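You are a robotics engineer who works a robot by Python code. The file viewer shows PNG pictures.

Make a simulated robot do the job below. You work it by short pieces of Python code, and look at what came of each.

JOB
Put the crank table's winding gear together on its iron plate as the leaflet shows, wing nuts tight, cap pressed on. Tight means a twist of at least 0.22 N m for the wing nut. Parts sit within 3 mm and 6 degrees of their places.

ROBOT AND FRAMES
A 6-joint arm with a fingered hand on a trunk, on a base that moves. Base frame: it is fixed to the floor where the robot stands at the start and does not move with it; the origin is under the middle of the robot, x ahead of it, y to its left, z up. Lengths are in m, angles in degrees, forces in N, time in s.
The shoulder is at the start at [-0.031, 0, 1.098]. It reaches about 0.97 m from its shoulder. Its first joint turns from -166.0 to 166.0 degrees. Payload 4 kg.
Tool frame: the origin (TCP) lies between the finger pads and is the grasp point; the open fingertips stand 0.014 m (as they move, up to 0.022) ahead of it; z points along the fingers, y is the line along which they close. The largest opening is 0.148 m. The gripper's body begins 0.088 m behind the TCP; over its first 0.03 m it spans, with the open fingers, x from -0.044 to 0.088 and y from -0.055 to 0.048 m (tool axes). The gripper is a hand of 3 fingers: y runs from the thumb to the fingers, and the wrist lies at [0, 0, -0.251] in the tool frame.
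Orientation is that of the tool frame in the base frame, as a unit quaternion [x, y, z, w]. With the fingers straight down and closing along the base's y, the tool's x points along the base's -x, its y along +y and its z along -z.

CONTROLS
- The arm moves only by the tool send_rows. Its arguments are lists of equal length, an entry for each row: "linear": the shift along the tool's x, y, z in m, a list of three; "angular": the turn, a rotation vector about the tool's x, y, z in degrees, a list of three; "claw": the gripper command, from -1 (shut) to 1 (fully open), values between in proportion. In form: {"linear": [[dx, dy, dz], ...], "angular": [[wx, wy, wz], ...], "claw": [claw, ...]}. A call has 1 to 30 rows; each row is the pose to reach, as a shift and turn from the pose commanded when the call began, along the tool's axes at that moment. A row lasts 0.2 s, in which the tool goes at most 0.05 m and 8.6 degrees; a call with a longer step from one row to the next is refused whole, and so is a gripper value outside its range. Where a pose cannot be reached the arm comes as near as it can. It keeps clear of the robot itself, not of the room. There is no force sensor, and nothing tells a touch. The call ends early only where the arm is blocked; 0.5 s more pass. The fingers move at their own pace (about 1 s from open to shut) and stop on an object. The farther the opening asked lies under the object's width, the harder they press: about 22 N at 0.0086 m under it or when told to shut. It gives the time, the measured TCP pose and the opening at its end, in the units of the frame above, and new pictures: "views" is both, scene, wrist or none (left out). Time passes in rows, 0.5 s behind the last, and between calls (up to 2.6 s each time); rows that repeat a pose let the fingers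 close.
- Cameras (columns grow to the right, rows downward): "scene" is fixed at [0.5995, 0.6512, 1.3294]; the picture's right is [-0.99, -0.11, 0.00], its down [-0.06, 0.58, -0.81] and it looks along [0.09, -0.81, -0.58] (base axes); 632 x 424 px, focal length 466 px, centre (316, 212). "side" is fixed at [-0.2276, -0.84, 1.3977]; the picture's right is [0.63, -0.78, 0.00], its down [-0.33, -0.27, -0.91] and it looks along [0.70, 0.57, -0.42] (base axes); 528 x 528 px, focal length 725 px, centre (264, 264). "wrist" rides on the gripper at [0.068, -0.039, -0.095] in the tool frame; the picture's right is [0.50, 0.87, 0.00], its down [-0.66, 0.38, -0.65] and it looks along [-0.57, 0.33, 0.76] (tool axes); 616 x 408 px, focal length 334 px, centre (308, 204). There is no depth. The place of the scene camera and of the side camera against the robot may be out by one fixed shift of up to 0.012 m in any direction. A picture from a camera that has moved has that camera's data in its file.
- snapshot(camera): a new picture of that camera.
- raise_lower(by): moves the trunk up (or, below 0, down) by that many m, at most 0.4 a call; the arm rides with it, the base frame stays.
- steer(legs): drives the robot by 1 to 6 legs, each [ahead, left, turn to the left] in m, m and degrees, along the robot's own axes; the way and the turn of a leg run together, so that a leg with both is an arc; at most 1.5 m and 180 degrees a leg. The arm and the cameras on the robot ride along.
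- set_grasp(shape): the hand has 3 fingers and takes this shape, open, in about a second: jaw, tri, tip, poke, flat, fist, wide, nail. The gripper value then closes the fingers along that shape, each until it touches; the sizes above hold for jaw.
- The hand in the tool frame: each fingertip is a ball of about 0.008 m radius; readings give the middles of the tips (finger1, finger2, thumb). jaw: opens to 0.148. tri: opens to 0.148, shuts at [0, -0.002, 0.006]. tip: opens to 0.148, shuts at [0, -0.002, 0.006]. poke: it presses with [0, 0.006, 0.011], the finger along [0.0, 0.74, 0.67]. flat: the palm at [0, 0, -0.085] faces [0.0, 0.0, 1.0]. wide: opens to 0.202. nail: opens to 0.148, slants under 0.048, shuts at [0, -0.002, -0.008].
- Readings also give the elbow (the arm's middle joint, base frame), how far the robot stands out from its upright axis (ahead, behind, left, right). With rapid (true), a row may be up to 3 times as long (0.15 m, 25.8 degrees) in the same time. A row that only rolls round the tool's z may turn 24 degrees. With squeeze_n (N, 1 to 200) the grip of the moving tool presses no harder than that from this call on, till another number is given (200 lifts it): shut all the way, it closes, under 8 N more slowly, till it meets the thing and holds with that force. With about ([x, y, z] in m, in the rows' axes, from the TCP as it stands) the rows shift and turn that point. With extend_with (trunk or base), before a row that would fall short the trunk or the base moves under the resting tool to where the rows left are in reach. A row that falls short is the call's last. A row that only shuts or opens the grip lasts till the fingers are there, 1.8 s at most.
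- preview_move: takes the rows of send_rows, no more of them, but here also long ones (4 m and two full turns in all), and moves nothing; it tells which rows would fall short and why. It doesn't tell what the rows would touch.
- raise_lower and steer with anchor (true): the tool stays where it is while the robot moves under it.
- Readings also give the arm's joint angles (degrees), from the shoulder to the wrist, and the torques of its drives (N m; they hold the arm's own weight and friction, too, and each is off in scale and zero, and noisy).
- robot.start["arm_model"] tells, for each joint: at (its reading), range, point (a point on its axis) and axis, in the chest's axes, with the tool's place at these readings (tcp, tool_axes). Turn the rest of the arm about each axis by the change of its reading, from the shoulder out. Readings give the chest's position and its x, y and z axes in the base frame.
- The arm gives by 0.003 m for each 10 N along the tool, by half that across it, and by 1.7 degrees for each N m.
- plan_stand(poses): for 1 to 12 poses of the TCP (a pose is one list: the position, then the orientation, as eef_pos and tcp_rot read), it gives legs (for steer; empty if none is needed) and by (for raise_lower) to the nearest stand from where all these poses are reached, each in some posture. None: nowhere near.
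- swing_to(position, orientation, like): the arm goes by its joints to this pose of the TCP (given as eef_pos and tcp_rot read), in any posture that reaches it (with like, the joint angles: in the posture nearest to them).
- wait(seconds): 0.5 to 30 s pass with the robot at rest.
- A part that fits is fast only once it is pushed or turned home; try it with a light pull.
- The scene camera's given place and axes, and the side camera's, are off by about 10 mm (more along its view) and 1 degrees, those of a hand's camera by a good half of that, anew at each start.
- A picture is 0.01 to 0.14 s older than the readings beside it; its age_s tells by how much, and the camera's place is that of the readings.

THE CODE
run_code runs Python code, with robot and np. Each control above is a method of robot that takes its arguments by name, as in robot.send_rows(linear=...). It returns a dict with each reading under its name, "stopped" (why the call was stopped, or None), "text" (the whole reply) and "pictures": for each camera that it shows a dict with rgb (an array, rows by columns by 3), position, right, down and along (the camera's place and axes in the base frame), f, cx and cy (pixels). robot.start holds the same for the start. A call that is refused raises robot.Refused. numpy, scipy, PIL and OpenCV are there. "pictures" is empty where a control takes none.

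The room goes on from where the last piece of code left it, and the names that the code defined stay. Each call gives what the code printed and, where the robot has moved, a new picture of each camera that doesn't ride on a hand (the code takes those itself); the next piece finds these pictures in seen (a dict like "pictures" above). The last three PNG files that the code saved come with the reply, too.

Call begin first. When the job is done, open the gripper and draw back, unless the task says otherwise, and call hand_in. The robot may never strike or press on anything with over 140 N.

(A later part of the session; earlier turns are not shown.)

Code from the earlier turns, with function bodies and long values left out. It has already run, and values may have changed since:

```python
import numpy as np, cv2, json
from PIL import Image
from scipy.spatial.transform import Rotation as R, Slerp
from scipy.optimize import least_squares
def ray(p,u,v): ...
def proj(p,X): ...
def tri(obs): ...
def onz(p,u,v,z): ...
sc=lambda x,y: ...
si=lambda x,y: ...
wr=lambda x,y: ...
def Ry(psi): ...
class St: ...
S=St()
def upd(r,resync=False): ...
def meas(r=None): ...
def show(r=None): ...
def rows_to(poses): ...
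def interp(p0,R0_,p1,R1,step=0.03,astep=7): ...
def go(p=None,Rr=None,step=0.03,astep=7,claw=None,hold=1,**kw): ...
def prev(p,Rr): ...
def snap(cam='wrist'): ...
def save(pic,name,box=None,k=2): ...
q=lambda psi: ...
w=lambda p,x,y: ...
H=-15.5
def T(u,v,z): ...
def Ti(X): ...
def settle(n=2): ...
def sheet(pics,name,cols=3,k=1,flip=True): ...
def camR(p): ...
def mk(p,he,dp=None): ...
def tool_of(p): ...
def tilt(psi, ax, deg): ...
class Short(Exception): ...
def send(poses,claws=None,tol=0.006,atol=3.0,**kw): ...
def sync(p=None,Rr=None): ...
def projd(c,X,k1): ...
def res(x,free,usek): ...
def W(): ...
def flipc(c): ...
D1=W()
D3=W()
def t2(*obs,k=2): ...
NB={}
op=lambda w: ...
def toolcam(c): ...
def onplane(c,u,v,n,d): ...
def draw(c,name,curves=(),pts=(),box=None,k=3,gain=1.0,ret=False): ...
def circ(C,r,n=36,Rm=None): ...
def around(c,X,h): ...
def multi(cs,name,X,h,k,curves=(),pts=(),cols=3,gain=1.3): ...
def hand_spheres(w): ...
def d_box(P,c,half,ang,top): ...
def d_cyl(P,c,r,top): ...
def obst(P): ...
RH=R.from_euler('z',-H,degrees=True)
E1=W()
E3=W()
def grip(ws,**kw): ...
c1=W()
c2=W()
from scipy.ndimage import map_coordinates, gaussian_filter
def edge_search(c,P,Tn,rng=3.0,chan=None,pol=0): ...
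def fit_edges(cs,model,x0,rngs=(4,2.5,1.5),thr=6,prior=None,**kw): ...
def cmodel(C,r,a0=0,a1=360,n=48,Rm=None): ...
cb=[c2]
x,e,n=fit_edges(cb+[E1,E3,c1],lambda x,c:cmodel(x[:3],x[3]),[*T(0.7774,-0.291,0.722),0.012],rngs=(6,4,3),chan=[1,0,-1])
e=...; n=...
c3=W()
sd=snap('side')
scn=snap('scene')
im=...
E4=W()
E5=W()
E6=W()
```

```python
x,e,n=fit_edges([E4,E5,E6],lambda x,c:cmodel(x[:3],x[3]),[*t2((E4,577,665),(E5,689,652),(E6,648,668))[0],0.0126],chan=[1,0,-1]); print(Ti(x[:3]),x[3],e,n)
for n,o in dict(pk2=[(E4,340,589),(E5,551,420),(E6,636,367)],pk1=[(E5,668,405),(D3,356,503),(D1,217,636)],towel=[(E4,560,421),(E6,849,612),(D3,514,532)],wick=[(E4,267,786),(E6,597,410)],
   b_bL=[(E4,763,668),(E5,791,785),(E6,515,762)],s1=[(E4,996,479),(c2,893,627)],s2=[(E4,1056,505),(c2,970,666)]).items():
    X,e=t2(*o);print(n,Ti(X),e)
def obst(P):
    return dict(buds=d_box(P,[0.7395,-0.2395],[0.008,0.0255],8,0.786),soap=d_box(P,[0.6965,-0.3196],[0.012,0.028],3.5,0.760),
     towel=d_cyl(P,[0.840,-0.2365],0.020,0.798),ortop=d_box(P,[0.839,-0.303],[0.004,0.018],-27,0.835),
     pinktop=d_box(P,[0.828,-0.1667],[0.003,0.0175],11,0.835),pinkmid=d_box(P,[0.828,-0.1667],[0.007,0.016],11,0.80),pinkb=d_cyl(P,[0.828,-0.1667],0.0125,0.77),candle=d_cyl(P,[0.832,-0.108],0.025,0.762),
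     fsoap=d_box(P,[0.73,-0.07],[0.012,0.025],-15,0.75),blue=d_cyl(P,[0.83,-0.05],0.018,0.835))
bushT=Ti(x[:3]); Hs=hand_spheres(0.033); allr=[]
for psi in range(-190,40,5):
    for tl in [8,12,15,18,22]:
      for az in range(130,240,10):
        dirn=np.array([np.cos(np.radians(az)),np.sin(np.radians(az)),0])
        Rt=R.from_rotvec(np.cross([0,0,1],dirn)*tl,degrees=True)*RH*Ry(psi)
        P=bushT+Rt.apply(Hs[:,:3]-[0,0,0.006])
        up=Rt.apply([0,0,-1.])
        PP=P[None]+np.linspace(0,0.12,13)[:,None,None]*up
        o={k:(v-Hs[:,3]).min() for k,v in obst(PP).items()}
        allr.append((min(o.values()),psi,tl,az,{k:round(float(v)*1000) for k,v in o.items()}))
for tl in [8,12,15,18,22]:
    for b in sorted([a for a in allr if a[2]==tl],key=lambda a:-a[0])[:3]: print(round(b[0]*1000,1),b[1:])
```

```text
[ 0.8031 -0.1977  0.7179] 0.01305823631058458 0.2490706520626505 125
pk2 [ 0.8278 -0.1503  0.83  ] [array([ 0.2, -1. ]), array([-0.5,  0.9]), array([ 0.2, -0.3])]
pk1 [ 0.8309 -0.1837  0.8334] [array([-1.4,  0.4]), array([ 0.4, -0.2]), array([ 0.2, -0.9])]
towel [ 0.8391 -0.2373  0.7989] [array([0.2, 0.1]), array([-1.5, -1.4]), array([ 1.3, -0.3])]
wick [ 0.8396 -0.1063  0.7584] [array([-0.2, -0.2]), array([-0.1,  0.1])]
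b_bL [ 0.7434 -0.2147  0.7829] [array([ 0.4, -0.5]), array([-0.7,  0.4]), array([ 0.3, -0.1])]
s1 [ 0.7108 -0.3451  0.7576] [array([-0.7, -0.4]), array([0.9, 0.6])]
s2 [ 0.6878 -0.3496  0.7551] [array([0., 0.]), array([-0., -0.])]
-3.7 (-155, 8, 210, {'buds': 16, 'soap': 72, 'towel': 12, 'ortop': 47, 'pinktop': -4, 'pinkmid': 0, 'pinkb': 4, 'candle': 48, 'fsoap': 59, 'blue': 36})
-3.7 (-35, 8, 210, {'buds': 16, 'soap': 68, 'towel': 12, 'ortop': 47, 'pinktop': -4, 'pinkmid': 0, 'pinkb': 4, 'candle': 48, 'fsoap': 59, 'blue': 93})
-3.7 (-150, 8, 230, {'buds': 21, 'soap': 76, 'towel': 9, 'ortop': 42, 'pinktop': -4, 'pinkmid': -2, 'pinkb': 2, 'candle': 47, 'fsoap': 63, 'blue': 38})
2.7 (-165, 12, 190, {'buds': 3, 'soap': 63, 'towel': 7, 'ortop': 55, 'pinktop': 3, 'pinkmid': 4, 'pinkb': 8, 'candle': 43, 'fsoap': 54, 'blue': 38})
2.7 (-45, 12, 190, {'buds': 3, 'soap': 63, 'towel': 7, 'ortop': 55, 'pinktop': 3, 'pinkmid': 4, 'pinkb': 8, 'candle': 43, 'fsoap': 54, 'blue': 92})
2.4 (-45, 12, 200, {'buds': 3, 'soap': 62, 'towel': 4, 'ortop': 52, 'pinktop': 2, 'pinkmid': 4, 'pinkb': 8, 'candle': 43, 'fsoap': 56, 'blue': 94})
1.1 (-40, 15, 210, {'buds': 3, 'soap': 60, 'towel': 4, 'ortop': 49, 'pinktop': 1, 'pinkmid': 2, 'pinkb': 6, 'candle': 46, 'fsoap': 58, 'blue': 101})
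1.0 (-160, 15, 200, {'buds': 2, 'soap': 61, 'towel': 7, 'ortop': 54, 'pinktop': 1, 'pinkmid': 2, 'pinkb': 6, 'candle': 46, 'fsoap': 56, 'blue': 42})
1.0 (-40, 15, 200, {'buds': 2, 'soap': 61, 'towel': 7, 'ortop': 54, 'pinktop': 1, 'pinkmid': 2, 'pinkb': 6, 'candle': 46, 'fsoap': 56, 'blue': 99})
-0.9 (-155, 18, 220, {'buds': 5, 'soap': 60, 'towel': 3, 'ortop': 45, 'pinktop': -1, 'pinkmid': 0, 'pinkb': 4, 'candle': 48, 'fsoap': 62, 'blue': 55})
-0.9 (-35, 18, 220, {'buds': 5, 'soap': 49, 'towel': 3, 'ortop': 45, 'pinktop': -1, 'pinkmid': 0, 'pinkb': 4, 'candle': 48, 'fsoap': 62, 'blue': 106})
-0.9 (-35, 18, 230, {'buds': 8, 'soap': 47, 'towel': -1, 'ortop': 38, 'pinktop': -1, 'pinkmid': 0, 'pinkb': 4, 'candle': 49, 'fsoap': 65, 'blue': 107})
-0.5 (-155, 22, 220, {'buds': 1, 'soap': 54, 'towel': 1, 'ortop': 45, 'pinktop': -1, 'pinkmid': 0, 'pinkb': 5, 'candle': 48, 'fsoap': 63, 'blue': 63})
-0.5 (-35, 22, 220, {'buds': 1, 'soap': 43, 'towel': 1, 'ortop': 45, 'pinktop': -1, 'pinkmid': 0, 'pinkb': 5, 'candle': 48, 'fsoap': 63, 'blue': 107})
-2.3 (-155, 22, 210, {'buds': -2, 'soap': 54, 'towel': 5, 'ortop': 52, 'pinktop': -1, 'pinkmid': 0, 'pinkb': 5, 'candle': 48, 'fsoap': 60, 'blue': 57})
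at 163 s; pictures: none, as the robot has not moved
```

```python
bushT=np.array([0.8025,-0.1975,0.7200]); allr=[]
Hs=hand_spheres(0.033)
for psi in range(-190,40,5):
    for tl in [12,15,18,22,26,30]:
      for az in range(120,250,10):
        dirn=np.array([np.cos(np.radians(az)),np.sin(np.radians(az)),0])
        Rt=R.from_rotvec(np.cross([0,0,1],dirn)*tl,degrees=True)*RH*Ry(psi)
        P=bushT+Rt.apply(Hs[:,:3]-[0,0,0.006])
        o={k:(v-Hs[:,3]).min() for k,v in obst(P).items()}
        allr.append((min(o.values()),psi,tl,az,{k:round(float(v)*1000) for k,v in o.items()},Rt,P))
for tl in [12,15,18,22,26,30]:
    for b in sorted([a for a in allr if a[2]==tl],key=lambda a:-a[0])[:4]:
        P=b[6]; bestp=[]
        for dx in np.arange(-0.05,0.011,0.01):
          for dy in np.arange(-0.03,0.051,0.01):
           for dz in [0.03,0.05,0.08]:
            d=np.array([dx,dy,dz])
            path=np.vstack([np.linspace(0,1,7)[:,None]*d,d+np.linspace(0.01,0.12,8)[:,None]*[0,0,1.]])
            bestp.append((min((v-Hs[:,3]).min() for v in obst(P[None]+path[:,None]).values()),d))
        m,d=max(bestp,key=lambda t:t[0])
        print(round(b[0]*1000,1),b[1:5],'path',round(m*1000,1),d,'tipz',np.round((P[[17,35,53],2]-bushT[2])*1000,1))
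```

```text
3.0 (-45, 12, 200, {'buds': 9, 'soap': 65, 'towel': 5, 'ortop': 52, 'pinktop': 3, 'pinkmid': 4, 'pinkb': 8, 'candle': 43, 'fsoap': 56, 'blue': 94}) path 3.0 [-0.01  0.    0.08] tipz [-1.9  4.  -5. ]
2.9 (-165, 12, 190, {'buds': 8, 'soap': 65, 'towel': 7, 'ortop': 56, 'pinktop': 3, 'pinkmid': 4, 'pinkb': 8, 'candle': 43, 'fsoap': 54, 'blue': 38}) path 2.9 [-0.01 -0.01  0.08] tipz [ 4.3 -4.4 -2.8]
2.9 (-45, 12, 190, {'buds': 8, 'soap': 65, 'towel': 7, 'ortop': 56, 'pinktop': 3, 'pinkmid': 4, 'pinkb': 8, 'candle': 43, 'fsoap': 54, 'blue': 92}) path 2.9 [-0.01 -0.01  0.08] tipz [-2.8  4.3 -4.4]
2.3 (-45, 12, 210, {'buds': 9, 'soap': 65, 'towel': 2, 'ortop': 48, 'pinktop': 2, 'pinkmid': 4, 'pinkb': 8, 'candle': 44, 'fsoap': 58, 'blue': 95}) path 2.3 [-0.02  0.    0.08] tipz [-1.   3.6 -5.5]
3.1 (-45, 15, 200, {'buds': 7, 'soap': 63, 'towel': 4, 'ortop': 54, 'pinktop': 3, 'pinkmid': 4, 'pinkb': 8, 'candle': 44, 'fsoap': 55, 'blue': 96}) path 3.1 [-0.01  0.    0.08] tipz [-2.2  5.3 -6. ]
3.0 (-170, 15, 170, {'buds': 3, 'soap': 64, 'towel': 7, 'ortop': 66, 'pinktop': 3, 'pinkmid': 4, 'pinkb': 10, 'candle': 38, 'fsoap': 50, 'blue': 32}) path 3.0 [0.   0.   0.03] tipz [ 5.6 -3.7 -4.8]
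3.0 (-50, 15, 170, {'buds': 3, 'soap': 64, 'towel': 7, 'ortop': 66, 'pinktop': 3, 'pinkmid': 4, 'pinkb': 10, 'candle': 38, 'fsoap': 50, 'blue': 86}) path 3.0 [0.   0.   0.03] tipz [-4.8  5.6 -3.7]
3.0 (-165, 15, 190, {'buds': 6, 'soap': 63, 'towel': 7, 'ortop': 58, 'pinktop': 3, 'pinkmid': 4, 'pinkb': 8, 'candle': 43, 'fsoap': 53, 'blue': 40}) path 3.0 [-0.01  0.    0.08] tipz [ 5.5 -5.2 -3.3]
3.2 (-45, 18, 200, {'buds': 4, 'soap': 61, 'towel': 3, 'ortop': 56, 'pinktop': 3, 'pinkmid': 4, 'pinkb': 8, 'candle': 44, 'fsoap': 55, 'blue': 97}) path 3.2 [0.   0.   0.03] tipz [-2.4  6.5 -6.9]
3.1 (-165, 18, 190, {'buds': 3, 'soap': 62, 'towel': 7, 'ortop': 61, 'pinktop': 3, 'pinkmid': 4, 'pinkb': 8, 'candle': 44, 'fsoap': 52, 'blue': 42}) path 3.1 [0.   0.   0.03] tipz [ 6.8 -6.  -3.7]
3.1 (-45, 18, 190, {'buds': 3, 'soap': 62, 'towel': 7, 'ortop': 61, 'pinktop': 3, 'pinkmid': 4, 'pinkb': 8, 'candle': 44, 'fsoap': 52, 'blue': 95}) path 3.1 [0.   0.   0.03] tipz [-3.7  6.8 -6. ]
2.7 (-165, 18, 180, {'buds': 3, 'soap': 63, 'towel': 9, 'ortop': 66, 'pinktop': 3, 'pinkmid': 4, 'pinkb': 8, 'candle': 43, 'fsoap': 50, 'blue': 36}) path 2.7 [ 0.   -0.01  0.08] tipz [ 6.9 -4.8 -5. ]
1.4 (-160, 22, 210, {'buds': 3, 'soap': 61, 'towel': 3, 'ortop': 52, 'pinktop': 1, 'pinkmid': 2, 'pinkb': 7, 'candle': 46, 'fsoap': 59, 'blue': 58}) path 1.4 [-0.01 -0.01  0.08] tipz [ 7.8 -8.7 -1.8]
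1.4 (-40, 22, 210, {'buds': 3, 'soap': 55, 'towel': 3, 'ortop': 52, 'pinktop': 1, 'pinkmid': 2, 'pinkb': 7, 'candle': 46, 'fsoap': 59, 'blue': 104}) path 1.4 [-0.01 -0.01  0.08] tipz [-1.8  7.8 -8.7]
1.2 (-40, 22, 200, {'buds': 1, 'soap': 60, 'towel': 7, 'ortop': 59, 'pinktop': 1, 'pinkmid': 2, 'pinkb': 6, 'candle': 46, 'fsoap': 55, 'blue': 103}) path 1.2 [-0.01 -0.01  0.08] tipz [-3.5  8.3 -7.6]
1.2 (-160, 22, 200, {'buds': 1, 'soap': 61, 'towel': 7, 'ortop': 59, 'pinktop': 1, 'pinkmid': 2, 'pinkb': 6, 'candle': 46, 'fsoap': 55, 'blue': 52}) path 1.2 [-0.01 -0.01  0.08] tipz [ 8.3 -7.6 -3.5]
-1.4 (-155, 26, 210, {'buds': -1, 'soap': 57, 'towel': 6, 'ortop': 55, 'pinktop': 0, 'pinkmid': 0, 'pinkb': 5, 'candle': 48, 'fsoap': 60, 'blue': 65}) path -1.4 [-0.02 -0.02  0.08] tipz [ 9.6 -9.4 -2.9]
-1.4 (-35, 26, 210, {'buds': -1, 'soap': 43, 'towel': 6, 'ortop': 55, 'pinktop': 0, 'pinkmid': 0, 'pinkb': 5, 'candle': 48, 'fsoap': 60, 'blue': 107}) path -1.4 [-0.02 -0.02  0.08] tipz [-2.9  9.6 -9.4]
-1.6 (-155, 26, 200, {'buds': -2, 'soap': 60, 'towel': 11, 'ortop': 62, 'pinktop': 0, 'pinkmid': 0, 'pinkb': 4, 'candle': 48, 'fsoap': 57, 'blue': 58}) path -1.6 [-0.02 -0.01  0.08] tipz [10.1 -8.  -4.8]
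-1.6 (-35, 26, 200, {'buds': -2, 'soap': 48, 'towel': 11, 'ortop': 62, 'pinktop': 0, 'pinkmid': 0, 'pinkb': 4, 'candle': 48, 'fsoap': 57, 'blue': 106}) path -1.6 [-0.02 -0.01  0.08] tipz [-4.8 10.1 -8. ]
-1.7 (-85, 30, 140, {'buds': -1, 'soap': 82, 'towel': 0, 'ortop': 65, 'pinktop': 8, 'pinkmid': 4, 'pinkb': -2, 'candle': 7, 'fsoap': 12, 'blue': 60}) path -1.7 [-0.05  0.01  0.03] tipz [-7.3 11.9 -7.1]
-1.7 (35, 30, 140, {'buds': -1, 'soap': 75, 'towel': 0, 'ortop': 65, 'pinktop': 8, 'pinkmid': 4, 'pinkb': -2, 'candle': 7, 'fsoap': 47, 'blue': 60}) path -1.7 [-0.05  0.01  0.03] tipz [-7.1 -7.3 11.9]
-1.9 (-85, 30, 120, {'buds': 4, 'soap': 89, 'towel': 0, 'ortop': 67, 'pinktop': -1, 'pinkmid': 1, 'pinkb': -2, 'candle': 1, 'fsoap': 6, 'blue': 51}) path -1.9 [-0.05  0.01  0.03] tipz [-10.7  11.1  -3. ]
-1.9 (35, 30, 120, {'buds': 4, 'soap': 89, 'towel': 0, 'ortop': 67, 'pinktop': -1, 'pinkmid': 1, 'pinkb': -2, 'candle': 1, 'fsoap': 44, 'blue': 51}) path -1.9 [-0.05  0.01  0.03] tipz [ -3.  -10.7  11.1]
at 163 s; pictures: none, as the robot has not moved
```

```python
obst0=obst
def obst(P):
    o=obst0(P); o['buds']=d_box(P,[0.7045,-0.2395],[0.008,0.0255],8,0.786); return o
res_=[]
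for d in [0.018,0.022,0.026,0.03]:
  Hs=hand_spheres(2*(d+0.0126+0.0035))
  for az in range(-16,12,2):
   for lat in [-0.002,-0.001,0]:
    e=np.array([np.cos(np.radians(az)),np.sin(np.radians(az)),0]); C=bushT-e*d+[0,lat,0.0055]
    P=C+(RH*Ry(az-45.5)).apply(Hs[:,:3])
    PP=P[None]+np.linspace(0,0.12,13)[:,None,None]*np.array([0,0,1.])
    o={k:(v-Hs[:,3]).min() for k,v in obst(PP).items()}
    res_.append((round(min(o.values())*1000,1),d,az,lat,{k:round(float(v)*1000) for k,v in o.items()}))
for b in sorted(res_,key=lambda t:-t[0])[:8]: print(b)
# buds box
bc=np.array([0.7395,-0.2394]); ba=8.3
eb=np.array([np.cos(np.radians(ba)),np.sin(np.radians(ba))])
go(T(0.74,-0.22,0.89),-45.5,astep=8,claw=op(0.05))
# thumb toward -u: psi = -105.5+ba
tb=bc+eb*0.0052
go(T(*tb,0.87),-105.5+ba,astep=8); go(T(*tb,0.808),step=0.015,hold=2); c1=W(); show()
draw(c1,'a.png',[],[NB[k] for k in ['b_bR','b_fR','b_bL','b_fL']],k=2)
```

```text
(np.float64(5.9), 0.03, -2, -0.002, {'buds': 14, 'soap': 41, 'towel': 6, 'ortop': 63, 'pinktop': 6, 'pinkmid': 7, 'pinkb': 11, 'candle': 57, 'fsoap': 37, 'blue': 92})
(np.float64(5.8), 0.03, -4, -0.001, {'buds': 13, 'soap': 42, 'towel': 6, 'ortop': 65, 'pinktop': 6, 'pinkmid': 6, 'pinkb': 11, 'candle': 57, 'fsoap': 35, 'blue': 90})
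(np.float64(5.7), 0.026, -2, -0.002, {'buds': 18, 'soap': 43, 'towel': 6, 'ortop': 61, 'pinktop': 6, 'pinkmid': 7, 'pinkb': 11, 'candle': 57, 'fsoap': 39, 'blue': 91})
(np.float64(5.7), 0.03, -6, 0, {'buds': 11, 'soap': 44, 'towel': 6, 'ortop': 66, 'pinktop': 6, 'pinkmid': 6, 'pinkb': 11, 'candle': 54, 'fsoap': 32, 'blue': 88})
(np.float64(5.2), 0.026, -4, -0.001, {'buds': 17, 'soap': 45, 'towel': 5, 'ortop': 62, 'pinktop': 5, 'pinkmid': 6, 'pinkb': 11, 'candle': 54, 'fsoap': 37, 'blue': 89})
(np.float64(5.1), 0.03, 0, -0.002, {'buds': 16, 'soap': 40, 'towel': 7, 'ortop': 62, 'pinktop': 5, 'pinkmid': 6, 'pinkb': 10, 'candle': 57, 'fsoap': 39, 'blue': 93})
(np.float64(5.0), 0.026, 0, -0.002, {'buds': 20, 'soap': 43, 'towel': 7, 'ortop': 60, 'pinktop': 5, 'pinkmid': 6, 'pinkb': 10, 'candle': 57, 'fsoap': 41, 'blue': 92})
(np.float64(4.9), 0.026, -2, -0.001, {'buds': 18, 'soap': 44, 'towel': 7, 'ortop': 61, 'pinktop': 5, 'pinkmid': 6, 'pinkb': 10, 'candle': 56, 'fsoap': 38, 'blue': 90})
t 168.3 pos [ 0.6553 -0.4301  0.8083] err mm [ 1.5 -1.1  0.3] rot err [-0.08  0.09  0.23] open 0.0501 stopped None
  q [32.6, 49.9, 0.0, 76.1, 6.4, 46.8, -45.1] tau [1.5, -22.69, 1.04, -4.21, -0.1, -0.22, 0.15]
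at 168 s; pictures: scene, side, a.png
```

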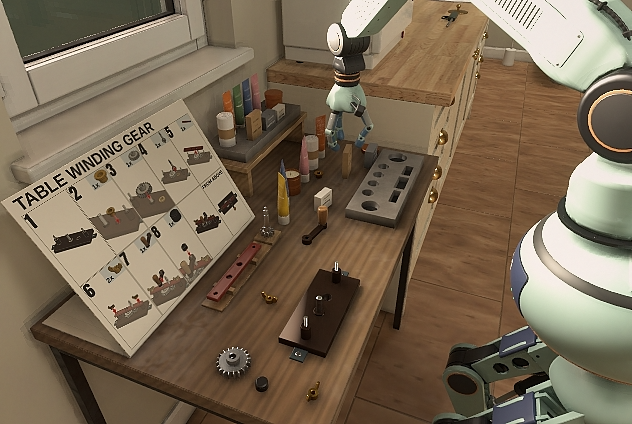

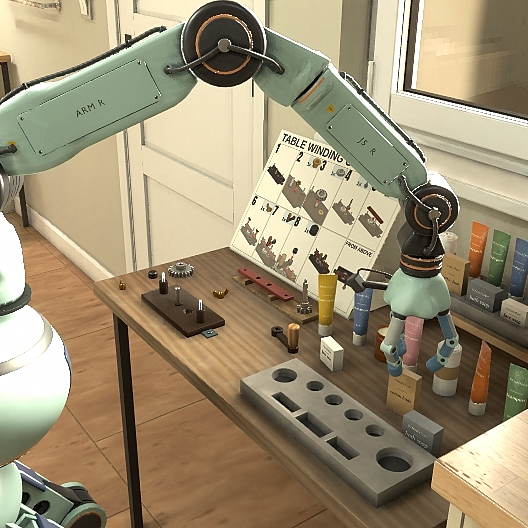

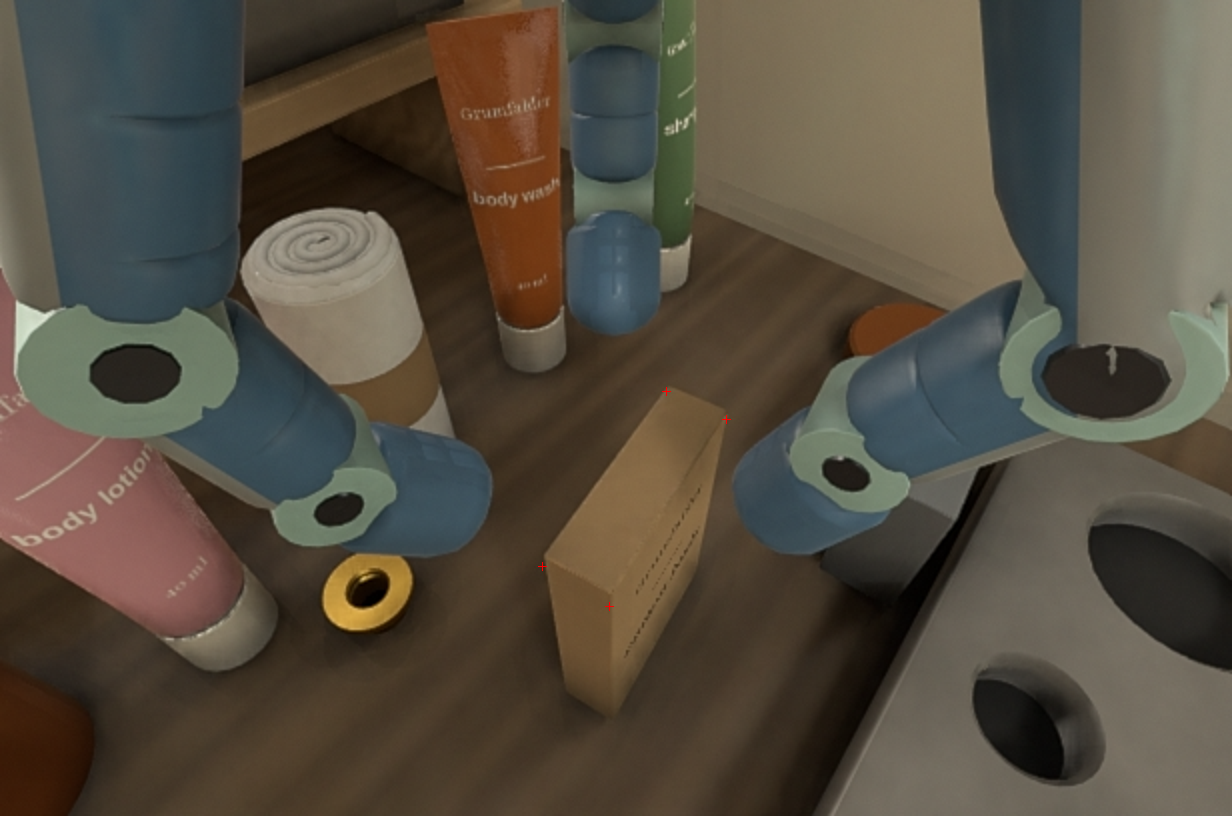

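```python
go(T(*tb,0.775),step=0.008,hold=1); c0=W()
r=grip([0.044,0.038,0.034,0.03,0.026,0.022,0.018,0.012,0,0,0],squeeze_n=6); print(r['opening'],r['fingertips']); show()
c1=W(); sheet([c0,c1],'a.png',1,k=1.6,flip=False)
```

```text
0.0224 [[0.0103, 0.0076, 0.0024], [-0.0095, 0.0077, 0.0034], [-0.0001, -0.0195, 0.0051]]
t 173.4 pos [ 0.6536 -0.429   0.7746] err mm [-0.2 -0.  -0.4] rot err [-0.08  0.09  0.23] open 0.0224 stopped None
  q [32.4, 53.3, 0.0, 75.4, 6.6, 44.1, -45.4] tau [1.92, -22.81, 1.91, -4.11, -0.14, -0.05, 0.09]
at 173 s; pictures: scene, side, a.png
```

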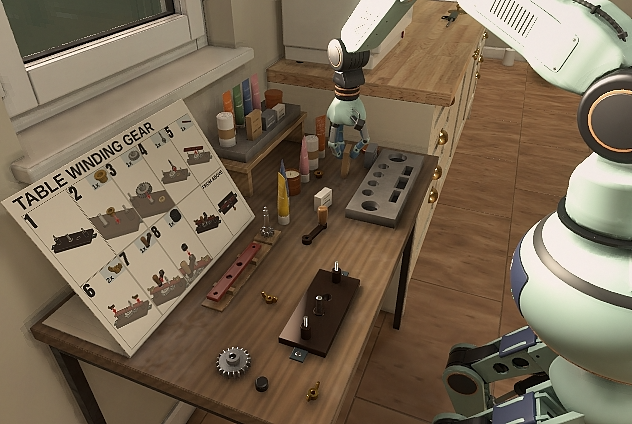

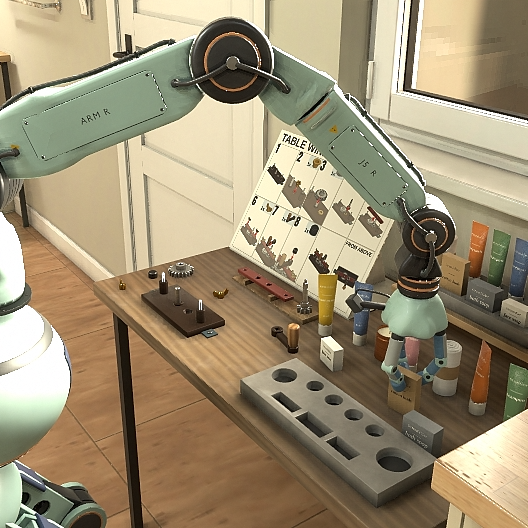

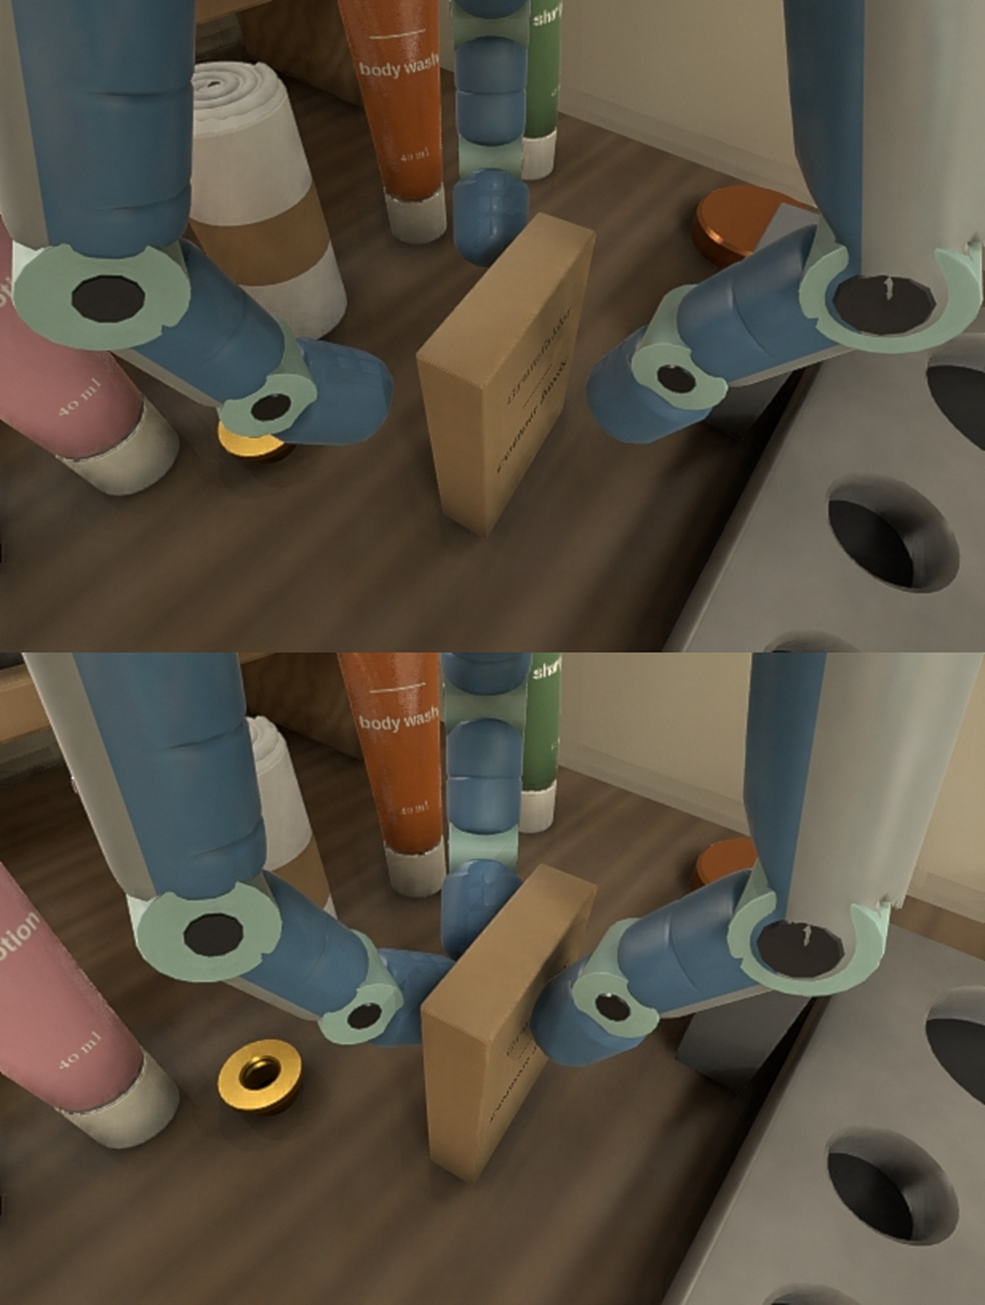

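```python
def pnp(c,Pm,uv,p0,Rr0):
    f=lambda x:(proj(c,p0+x[:3]+(R.from_rotvec(x[3:])*Rr0).apply(Pm))-uv).ravel()
    s=least_squares(f,np.zeros(6),x_scale=[1e-3]*3+[1e-2]*3)
    return p0+s.x[:3],R.from_rotvec(s.x[3:])*Rr0,np.abs(s.fun).max()
Pm=np.array([[0.0075,0.025,0.076],[-0.0075,0.025,0.076],[-0.0075,-0.025,0.076],[0.0075,-0.025,0.076],[0.0075,0.025,0],[-0.0075,0.025,0]])
Rb=R.from_euler('z',H+ba,degrees=True)
for c,uv in [(c0,[(416,355),(483,388),(596,231),(541,212),(446,510),(487,537)]),(c1,np.array([(422,1003),(488,1033),(598,885),(553,866),(431,1157),(472,1184)])-[0,652.8])]:
    p,Rr,e=pnp(c,Pm,(np.array(uv)+.5)/1.6-.5,T(*bc,0.709),Rb); print(Ti(p),Ti((Rr*Rb.inv()).as_rotvec(degrees=True)),e)
```

```text
[ 0.7404 -0.2413  0.708 ] [-0.4655  0.139  -0.6515] 0.9334661914446656
[ 0.7443 -0.2399  0.7078] [ 1.8757 -3.1111 -1.5691] 4.174479406638341
at 173 s; pictures: none, as the robot has not moved
```

```python
tb2=tb+[-0.036,0]
go(T(*tb,0.780),step=0.003,hold=1); go(T(*tb2,0.780),step=0.006,hold=1); go(T(*tb2,0.7745),step=0.002,hold=2); c0=W()
r=grip([0.012,0.018,0.022,0.026,0.03,0.034,0.04,0.046,0.052,0.052]); c1=W()
go(T(*tb2,0.82),step=0.008); go(T(0.73,-0.22,0.88)); 
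go(T(0.7765,-0.1985,0.88),-47.5,astep=8,claw=op(0.084),hold=3,squeeze_n=8); c2=W(); show()
sheet([c0,c1],'a.png',1,k=1.6,flip=False); save(c2,'b.png')
```

```text
t 185.1 pos [ 0.6957 -0.3982  0.8805] err mm [0.5 0.6 0.5] rot err [-0.05 -0.1  -0.04] open 0.0832 stopped None
  q [28.4, 43.4, 0.0, 74.7, 5.2, 54.2, -89.1] tau [1.31, -22.76, 1.6, -5.24, -0.16, -0.22, 0.23]
at 185 s; pictures: scene, side, a.png, b.png
```

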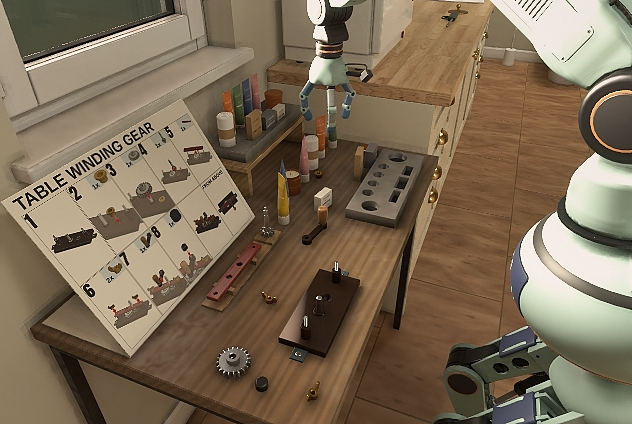

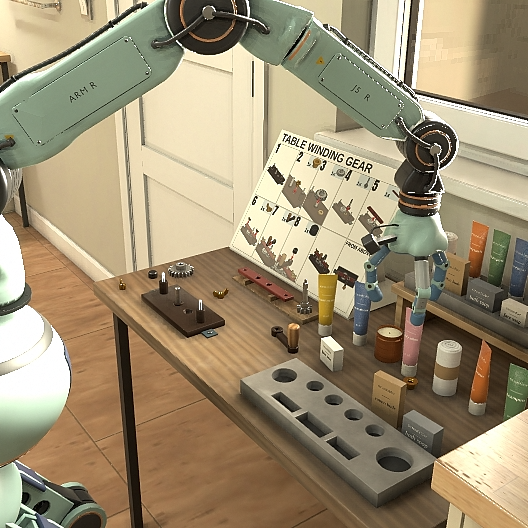

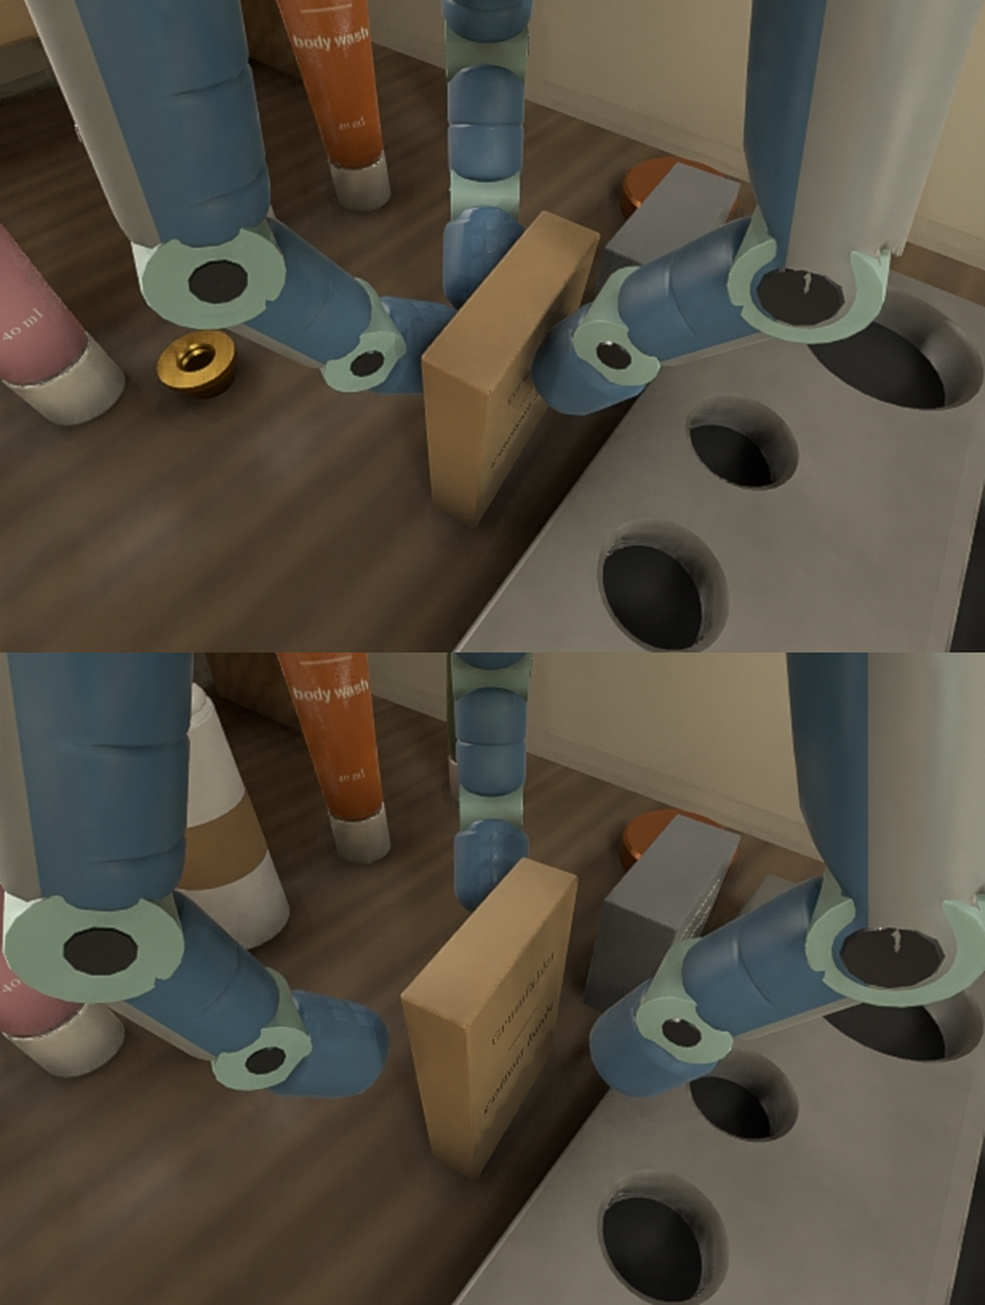

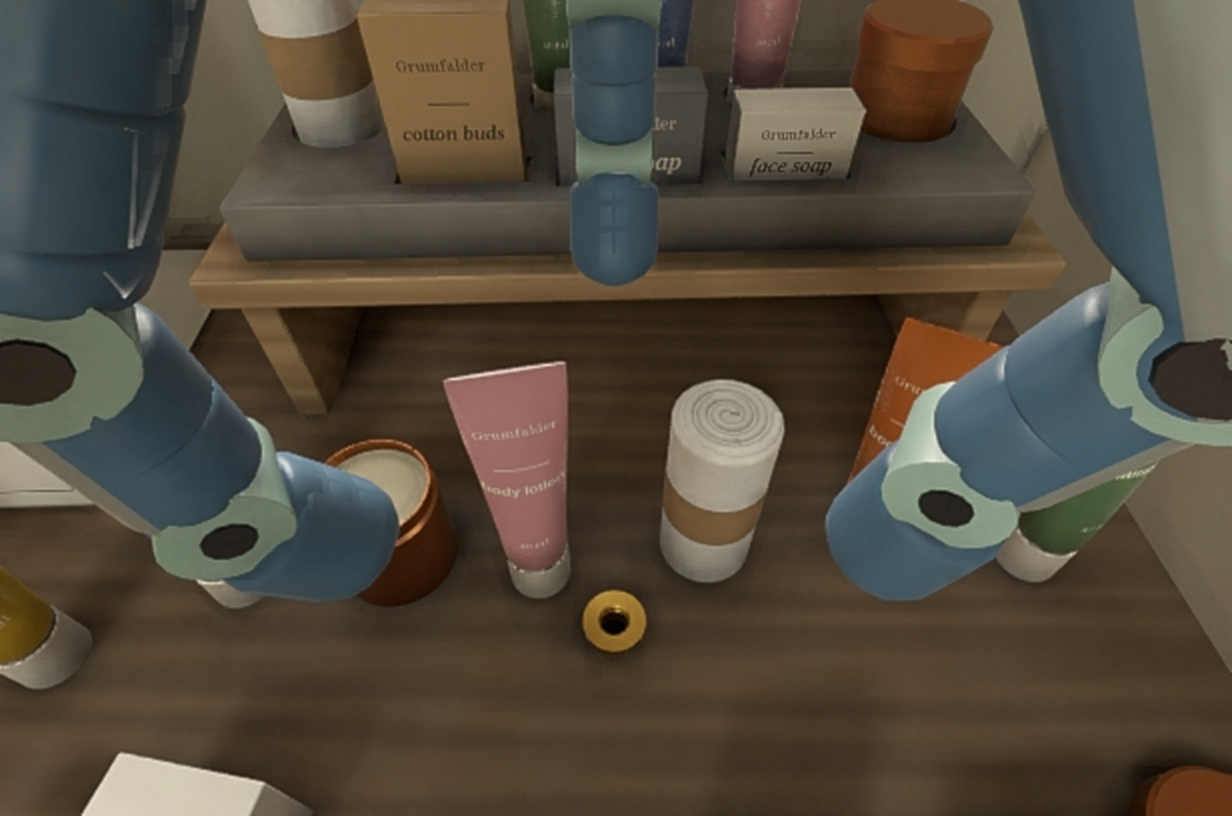

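```python
cs=[]
for z in [0.855,0.83,0.80]:
    go(T(0.7765,-0.2015,z),step=0.008,hold=2); cs.append(W()); 
    if z==0.855:
        print(Ti(cs[-1]['tp']))
        break
save(cs[-1],'a.png')
```

```text
[ 0.7778 -0.2001  0.8563]
at 186 s; pictures: scene, side, a.png
```

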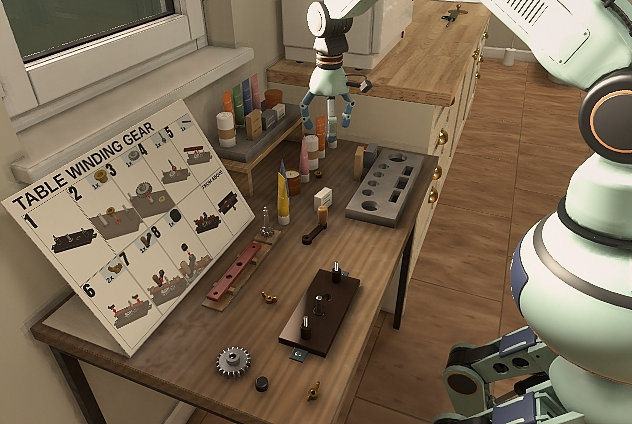

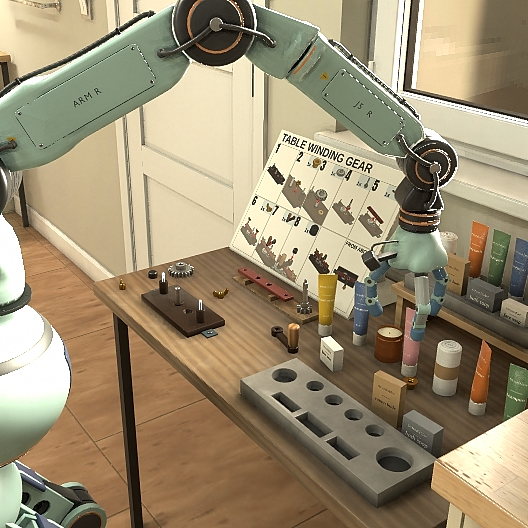

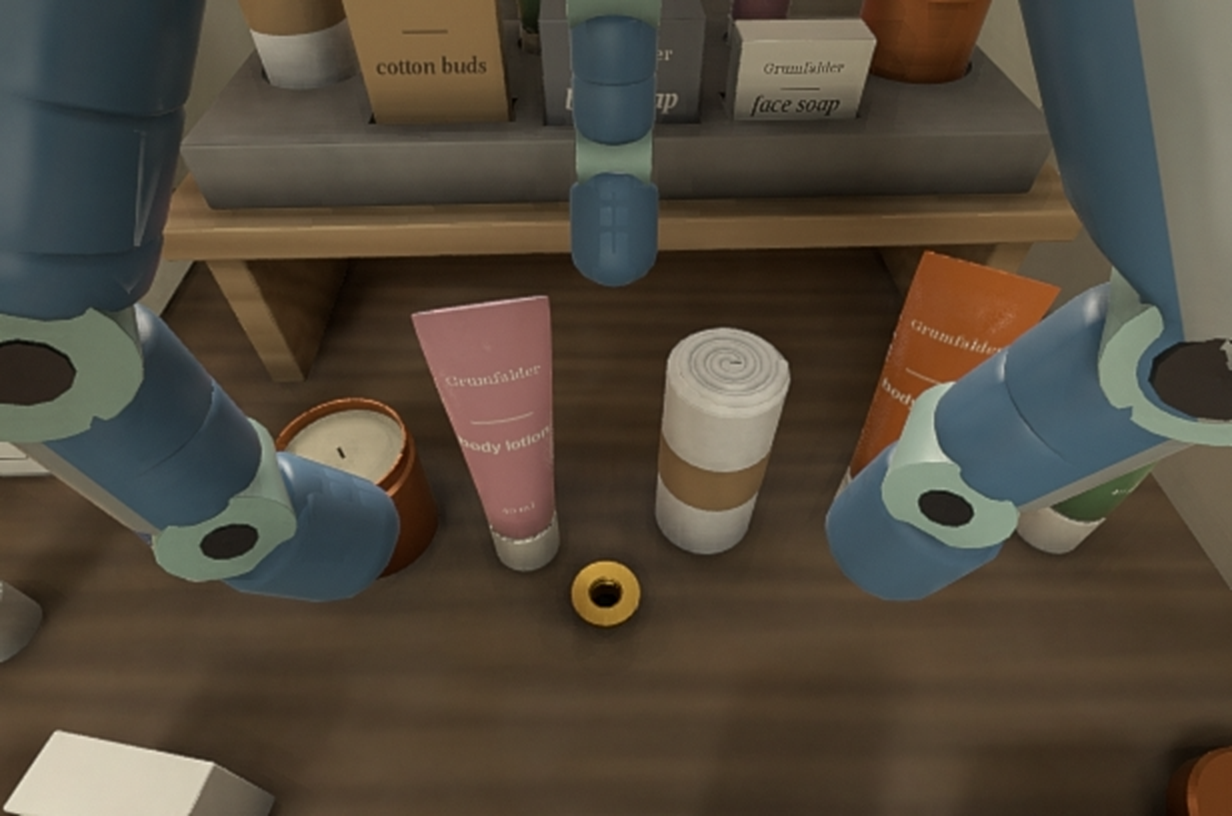

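```python
cs=[]
for z in [0.825,0.795,0.77,0.748]:
    r=go(T(0.7760,-0.2015,z),step=0.006,hold=2); cs.append(W()); print(Ti(cs[-1]['tp']),r['opening'])
sheet(cs,'a.png',2,flip=False)
x,e,n=fit_edges([E4,E5,E6,c2]+cs,lambda x,c:cmodel(x[:3],x[3]),[*T(*bushT),0.0126],chan=[1,0,-1]); print(Ti(x[:3]),x[3],e,n)
```

```text
[ 0.7771 -0.201   0.8256] 0.0832
[ 0.7765 -0.2003  0.7943] 0.0832
[ 0.776  -0.2007  0.7697] 0.0832
[ 0.7768 -0.2     0.7489] 0.0832
[ 0.8028 -0.1974  0.7189] 0.013105044137258454 0.4098987221046666 343
at 193 s; pictures: scene, side, a.png
```

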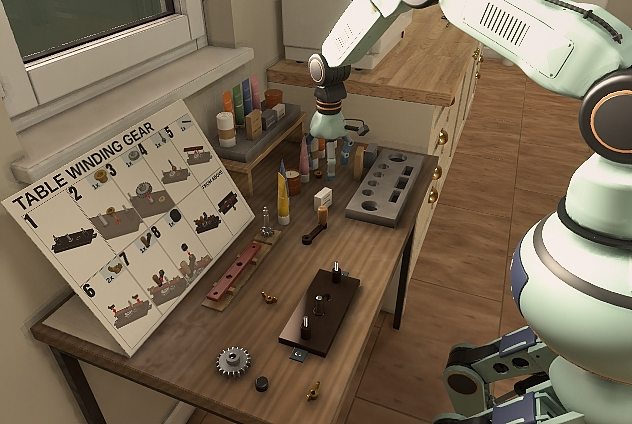

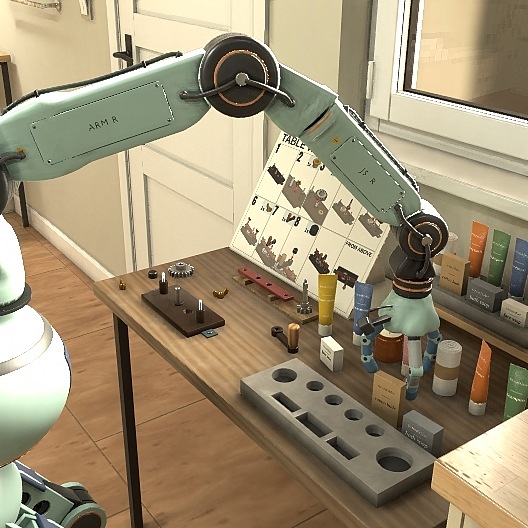

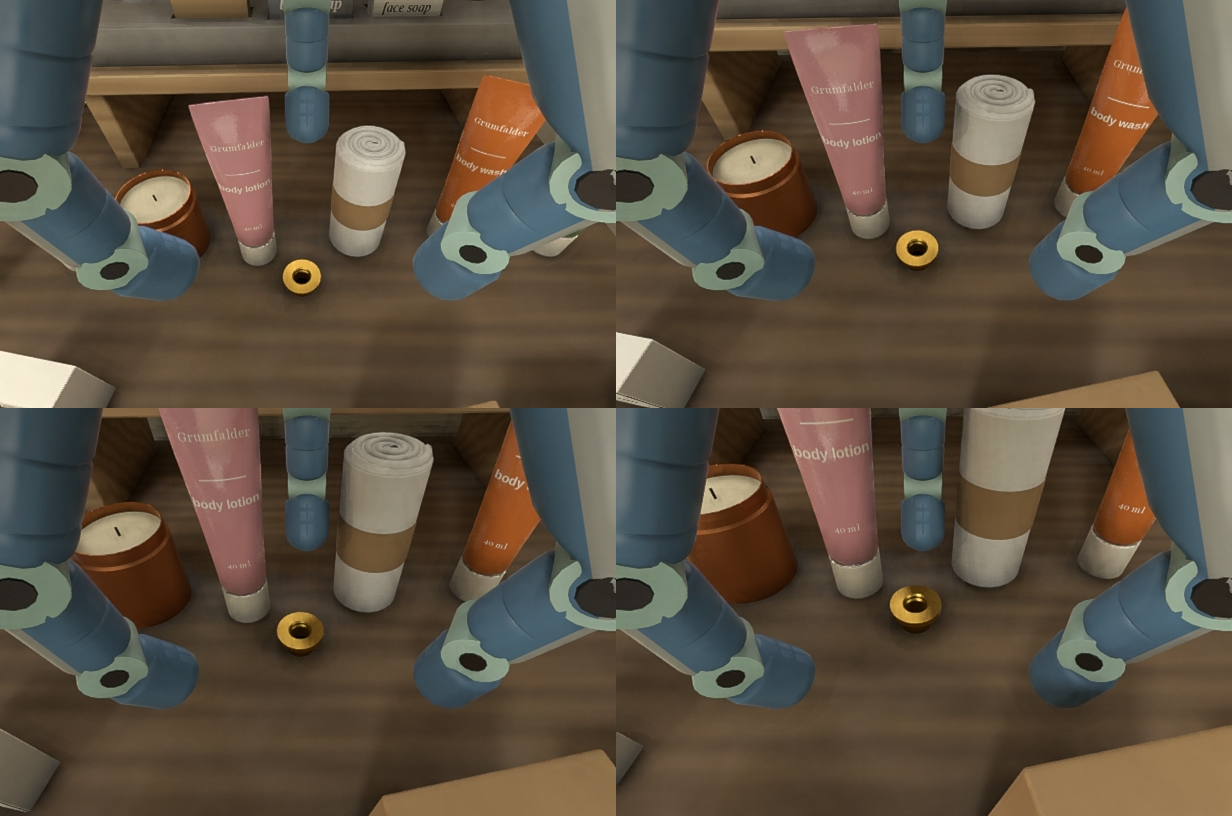

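```python
r=grip([0.089,0.089,0.089])
r=go(T(0.7762,-0.2012,0.733),step=0.004,hold=1); print(r['opening'],r['fingertips']); c0=W()
r=go(T(0.7762,-0.2005,0.7265),step=0.002,hold=2); print(r['opening'],r['fingertips']); show(); c1=W(); print(Ti(c1['tp']))
sheet([c0,c1],'a.png',1,k=1.6,flip=False)
```

```text
0.0874 [[0.0447, 0.026, 0.0054], [-0.0453, 0.0257, 0.0063], [0.0008, -0.0527, 0.0068]]
0.0874 [[0.0447, 0.026, 0.0054], [-0.0453, 0.0257, 0.0063], [0.0008, -0.0527, 0.0068]]
t 196.1 pos [ 0.6957 -0.4017  0.7271] err mm [ 1.3 -1.1  0.6] rot err [ 0.1  -0.05 -0.15] open 0.0874 stopped None
  q [27.5, 59.4, 0.0, 70.8, 6.2, 42.1, -89.7] tau [1.42, -23.67, 1.78, -4.27, -0.18, -0.11, 0.21]
[ 0.7781 -0.1997  0.7256]
at 196 s; pictures: scene, side, a.png
```

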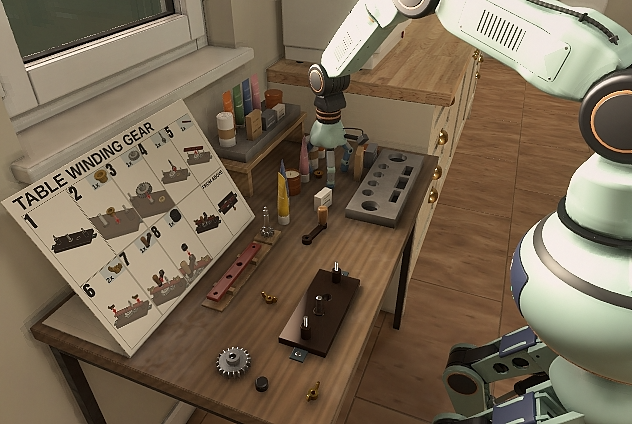

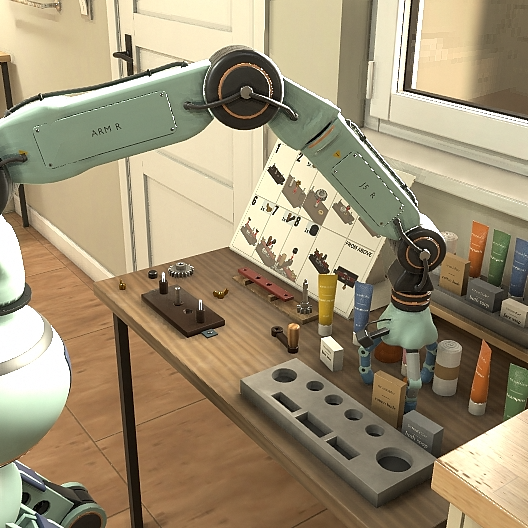

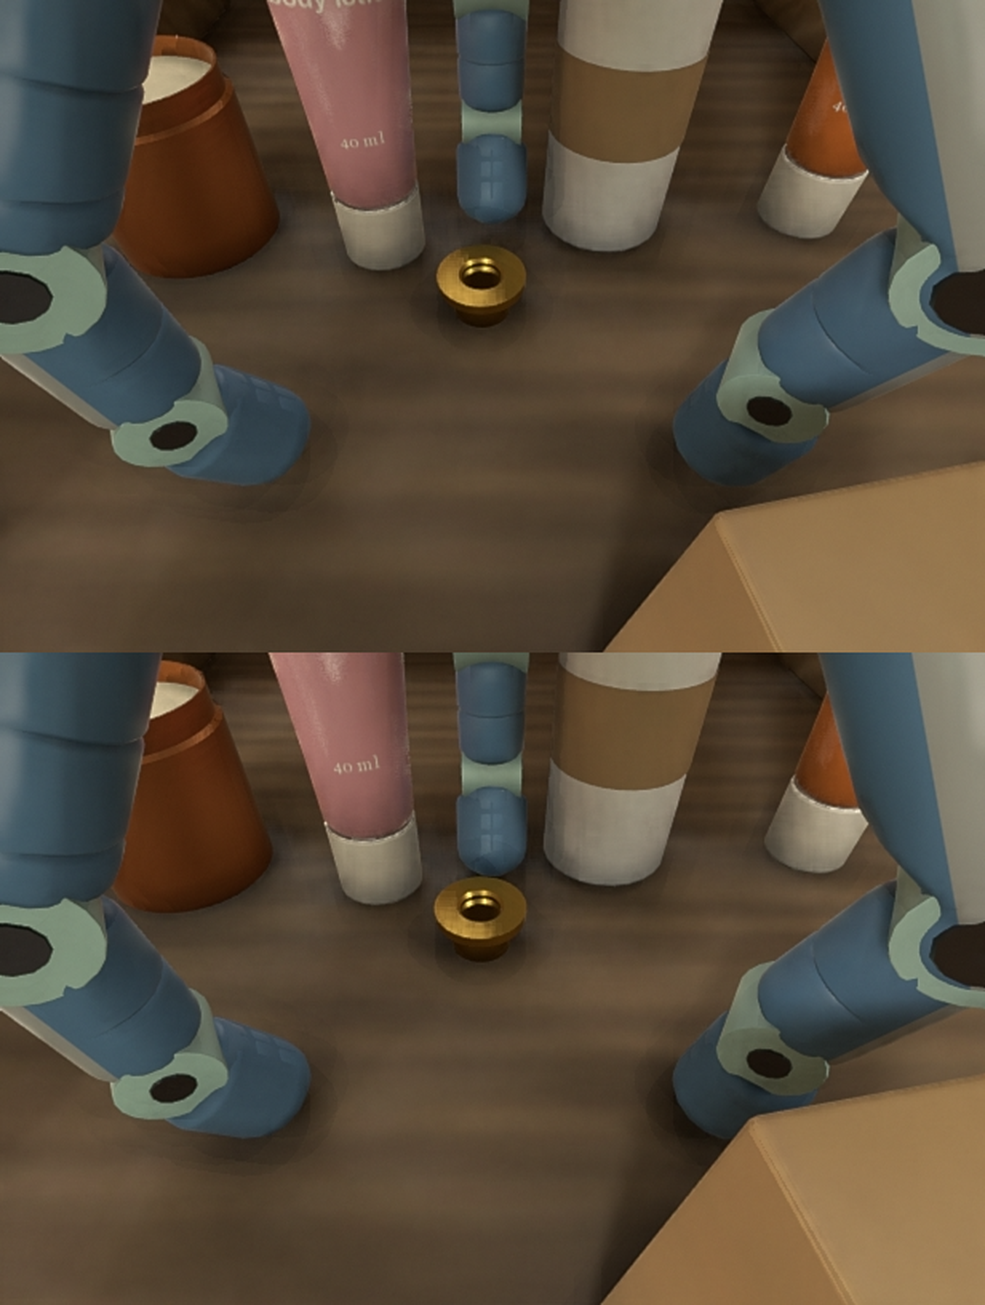

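```python
def bush_in(c,guess,z=0.7195,r=0.013):
    y,e,n=fit_edges([c],lambda y,c:cmodel([y[0],y[1],z],r,az0,az1),guess[:2],rngs=(9,6,3,2),chan=[1,0,-1],pol=0)
    return np.array([y[0],y[1],z]),e
az0,az1=-15.5-115,-15.5+115
def yellow(c):
    a=c['rgb'].astype(float); m=((a[...,0]-a[...,2])>0.55*a[...,0])&(a[...,1]>0.55*a[...,0])&(a[...,0]>70)
    m[:, :230]=0; m[:,390:]=0; m[300:]=0
    m=cv2.morphologyEx(m.astype(np.uint8),cv2.MORPH_CLOSE,np.ones((5,5),np.uint8))
    n,l,st,ce=cv2.connectedComponentsWithStats(m); i=1+np.argmax(st[1:,4]); return st[i]
cs=[]
go(T(0.773,-0.1982,0.7265),step=0.002,hold=1); cs.append(W()); print(yellow(cs[-1]))
for wd in [0.078,0.068]:
    r=grip([wd,wd]); c=W(); cs.append(c); st=yellow(c); off=(st[0]+st[2]/2-0.5-307)*0.148/334; print(wd,r['opening'],r['fingertips'][1],st,'lat mm',off*1000)
    go(S.p+c['right']*np.clip(off*1.3,-0.003,0.003),step=0.002,hold=1)
cs.append(W())
sheet(cs,'a.png',2,flip=False)
```

```text
[ 357    9   33   69 1735]
0.078 0.0723 [-0.0369, 0.0218, 0.005] [ 360   11   30   66 1739] lat mm 29.910179640718564
0.068 0.0678 [-0.0358, 0.0216, 0.0057] [ 267  146   59   39 1469] lat mm -4.874251497005988
at 201 s; pictures: scene, side, a.png
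```

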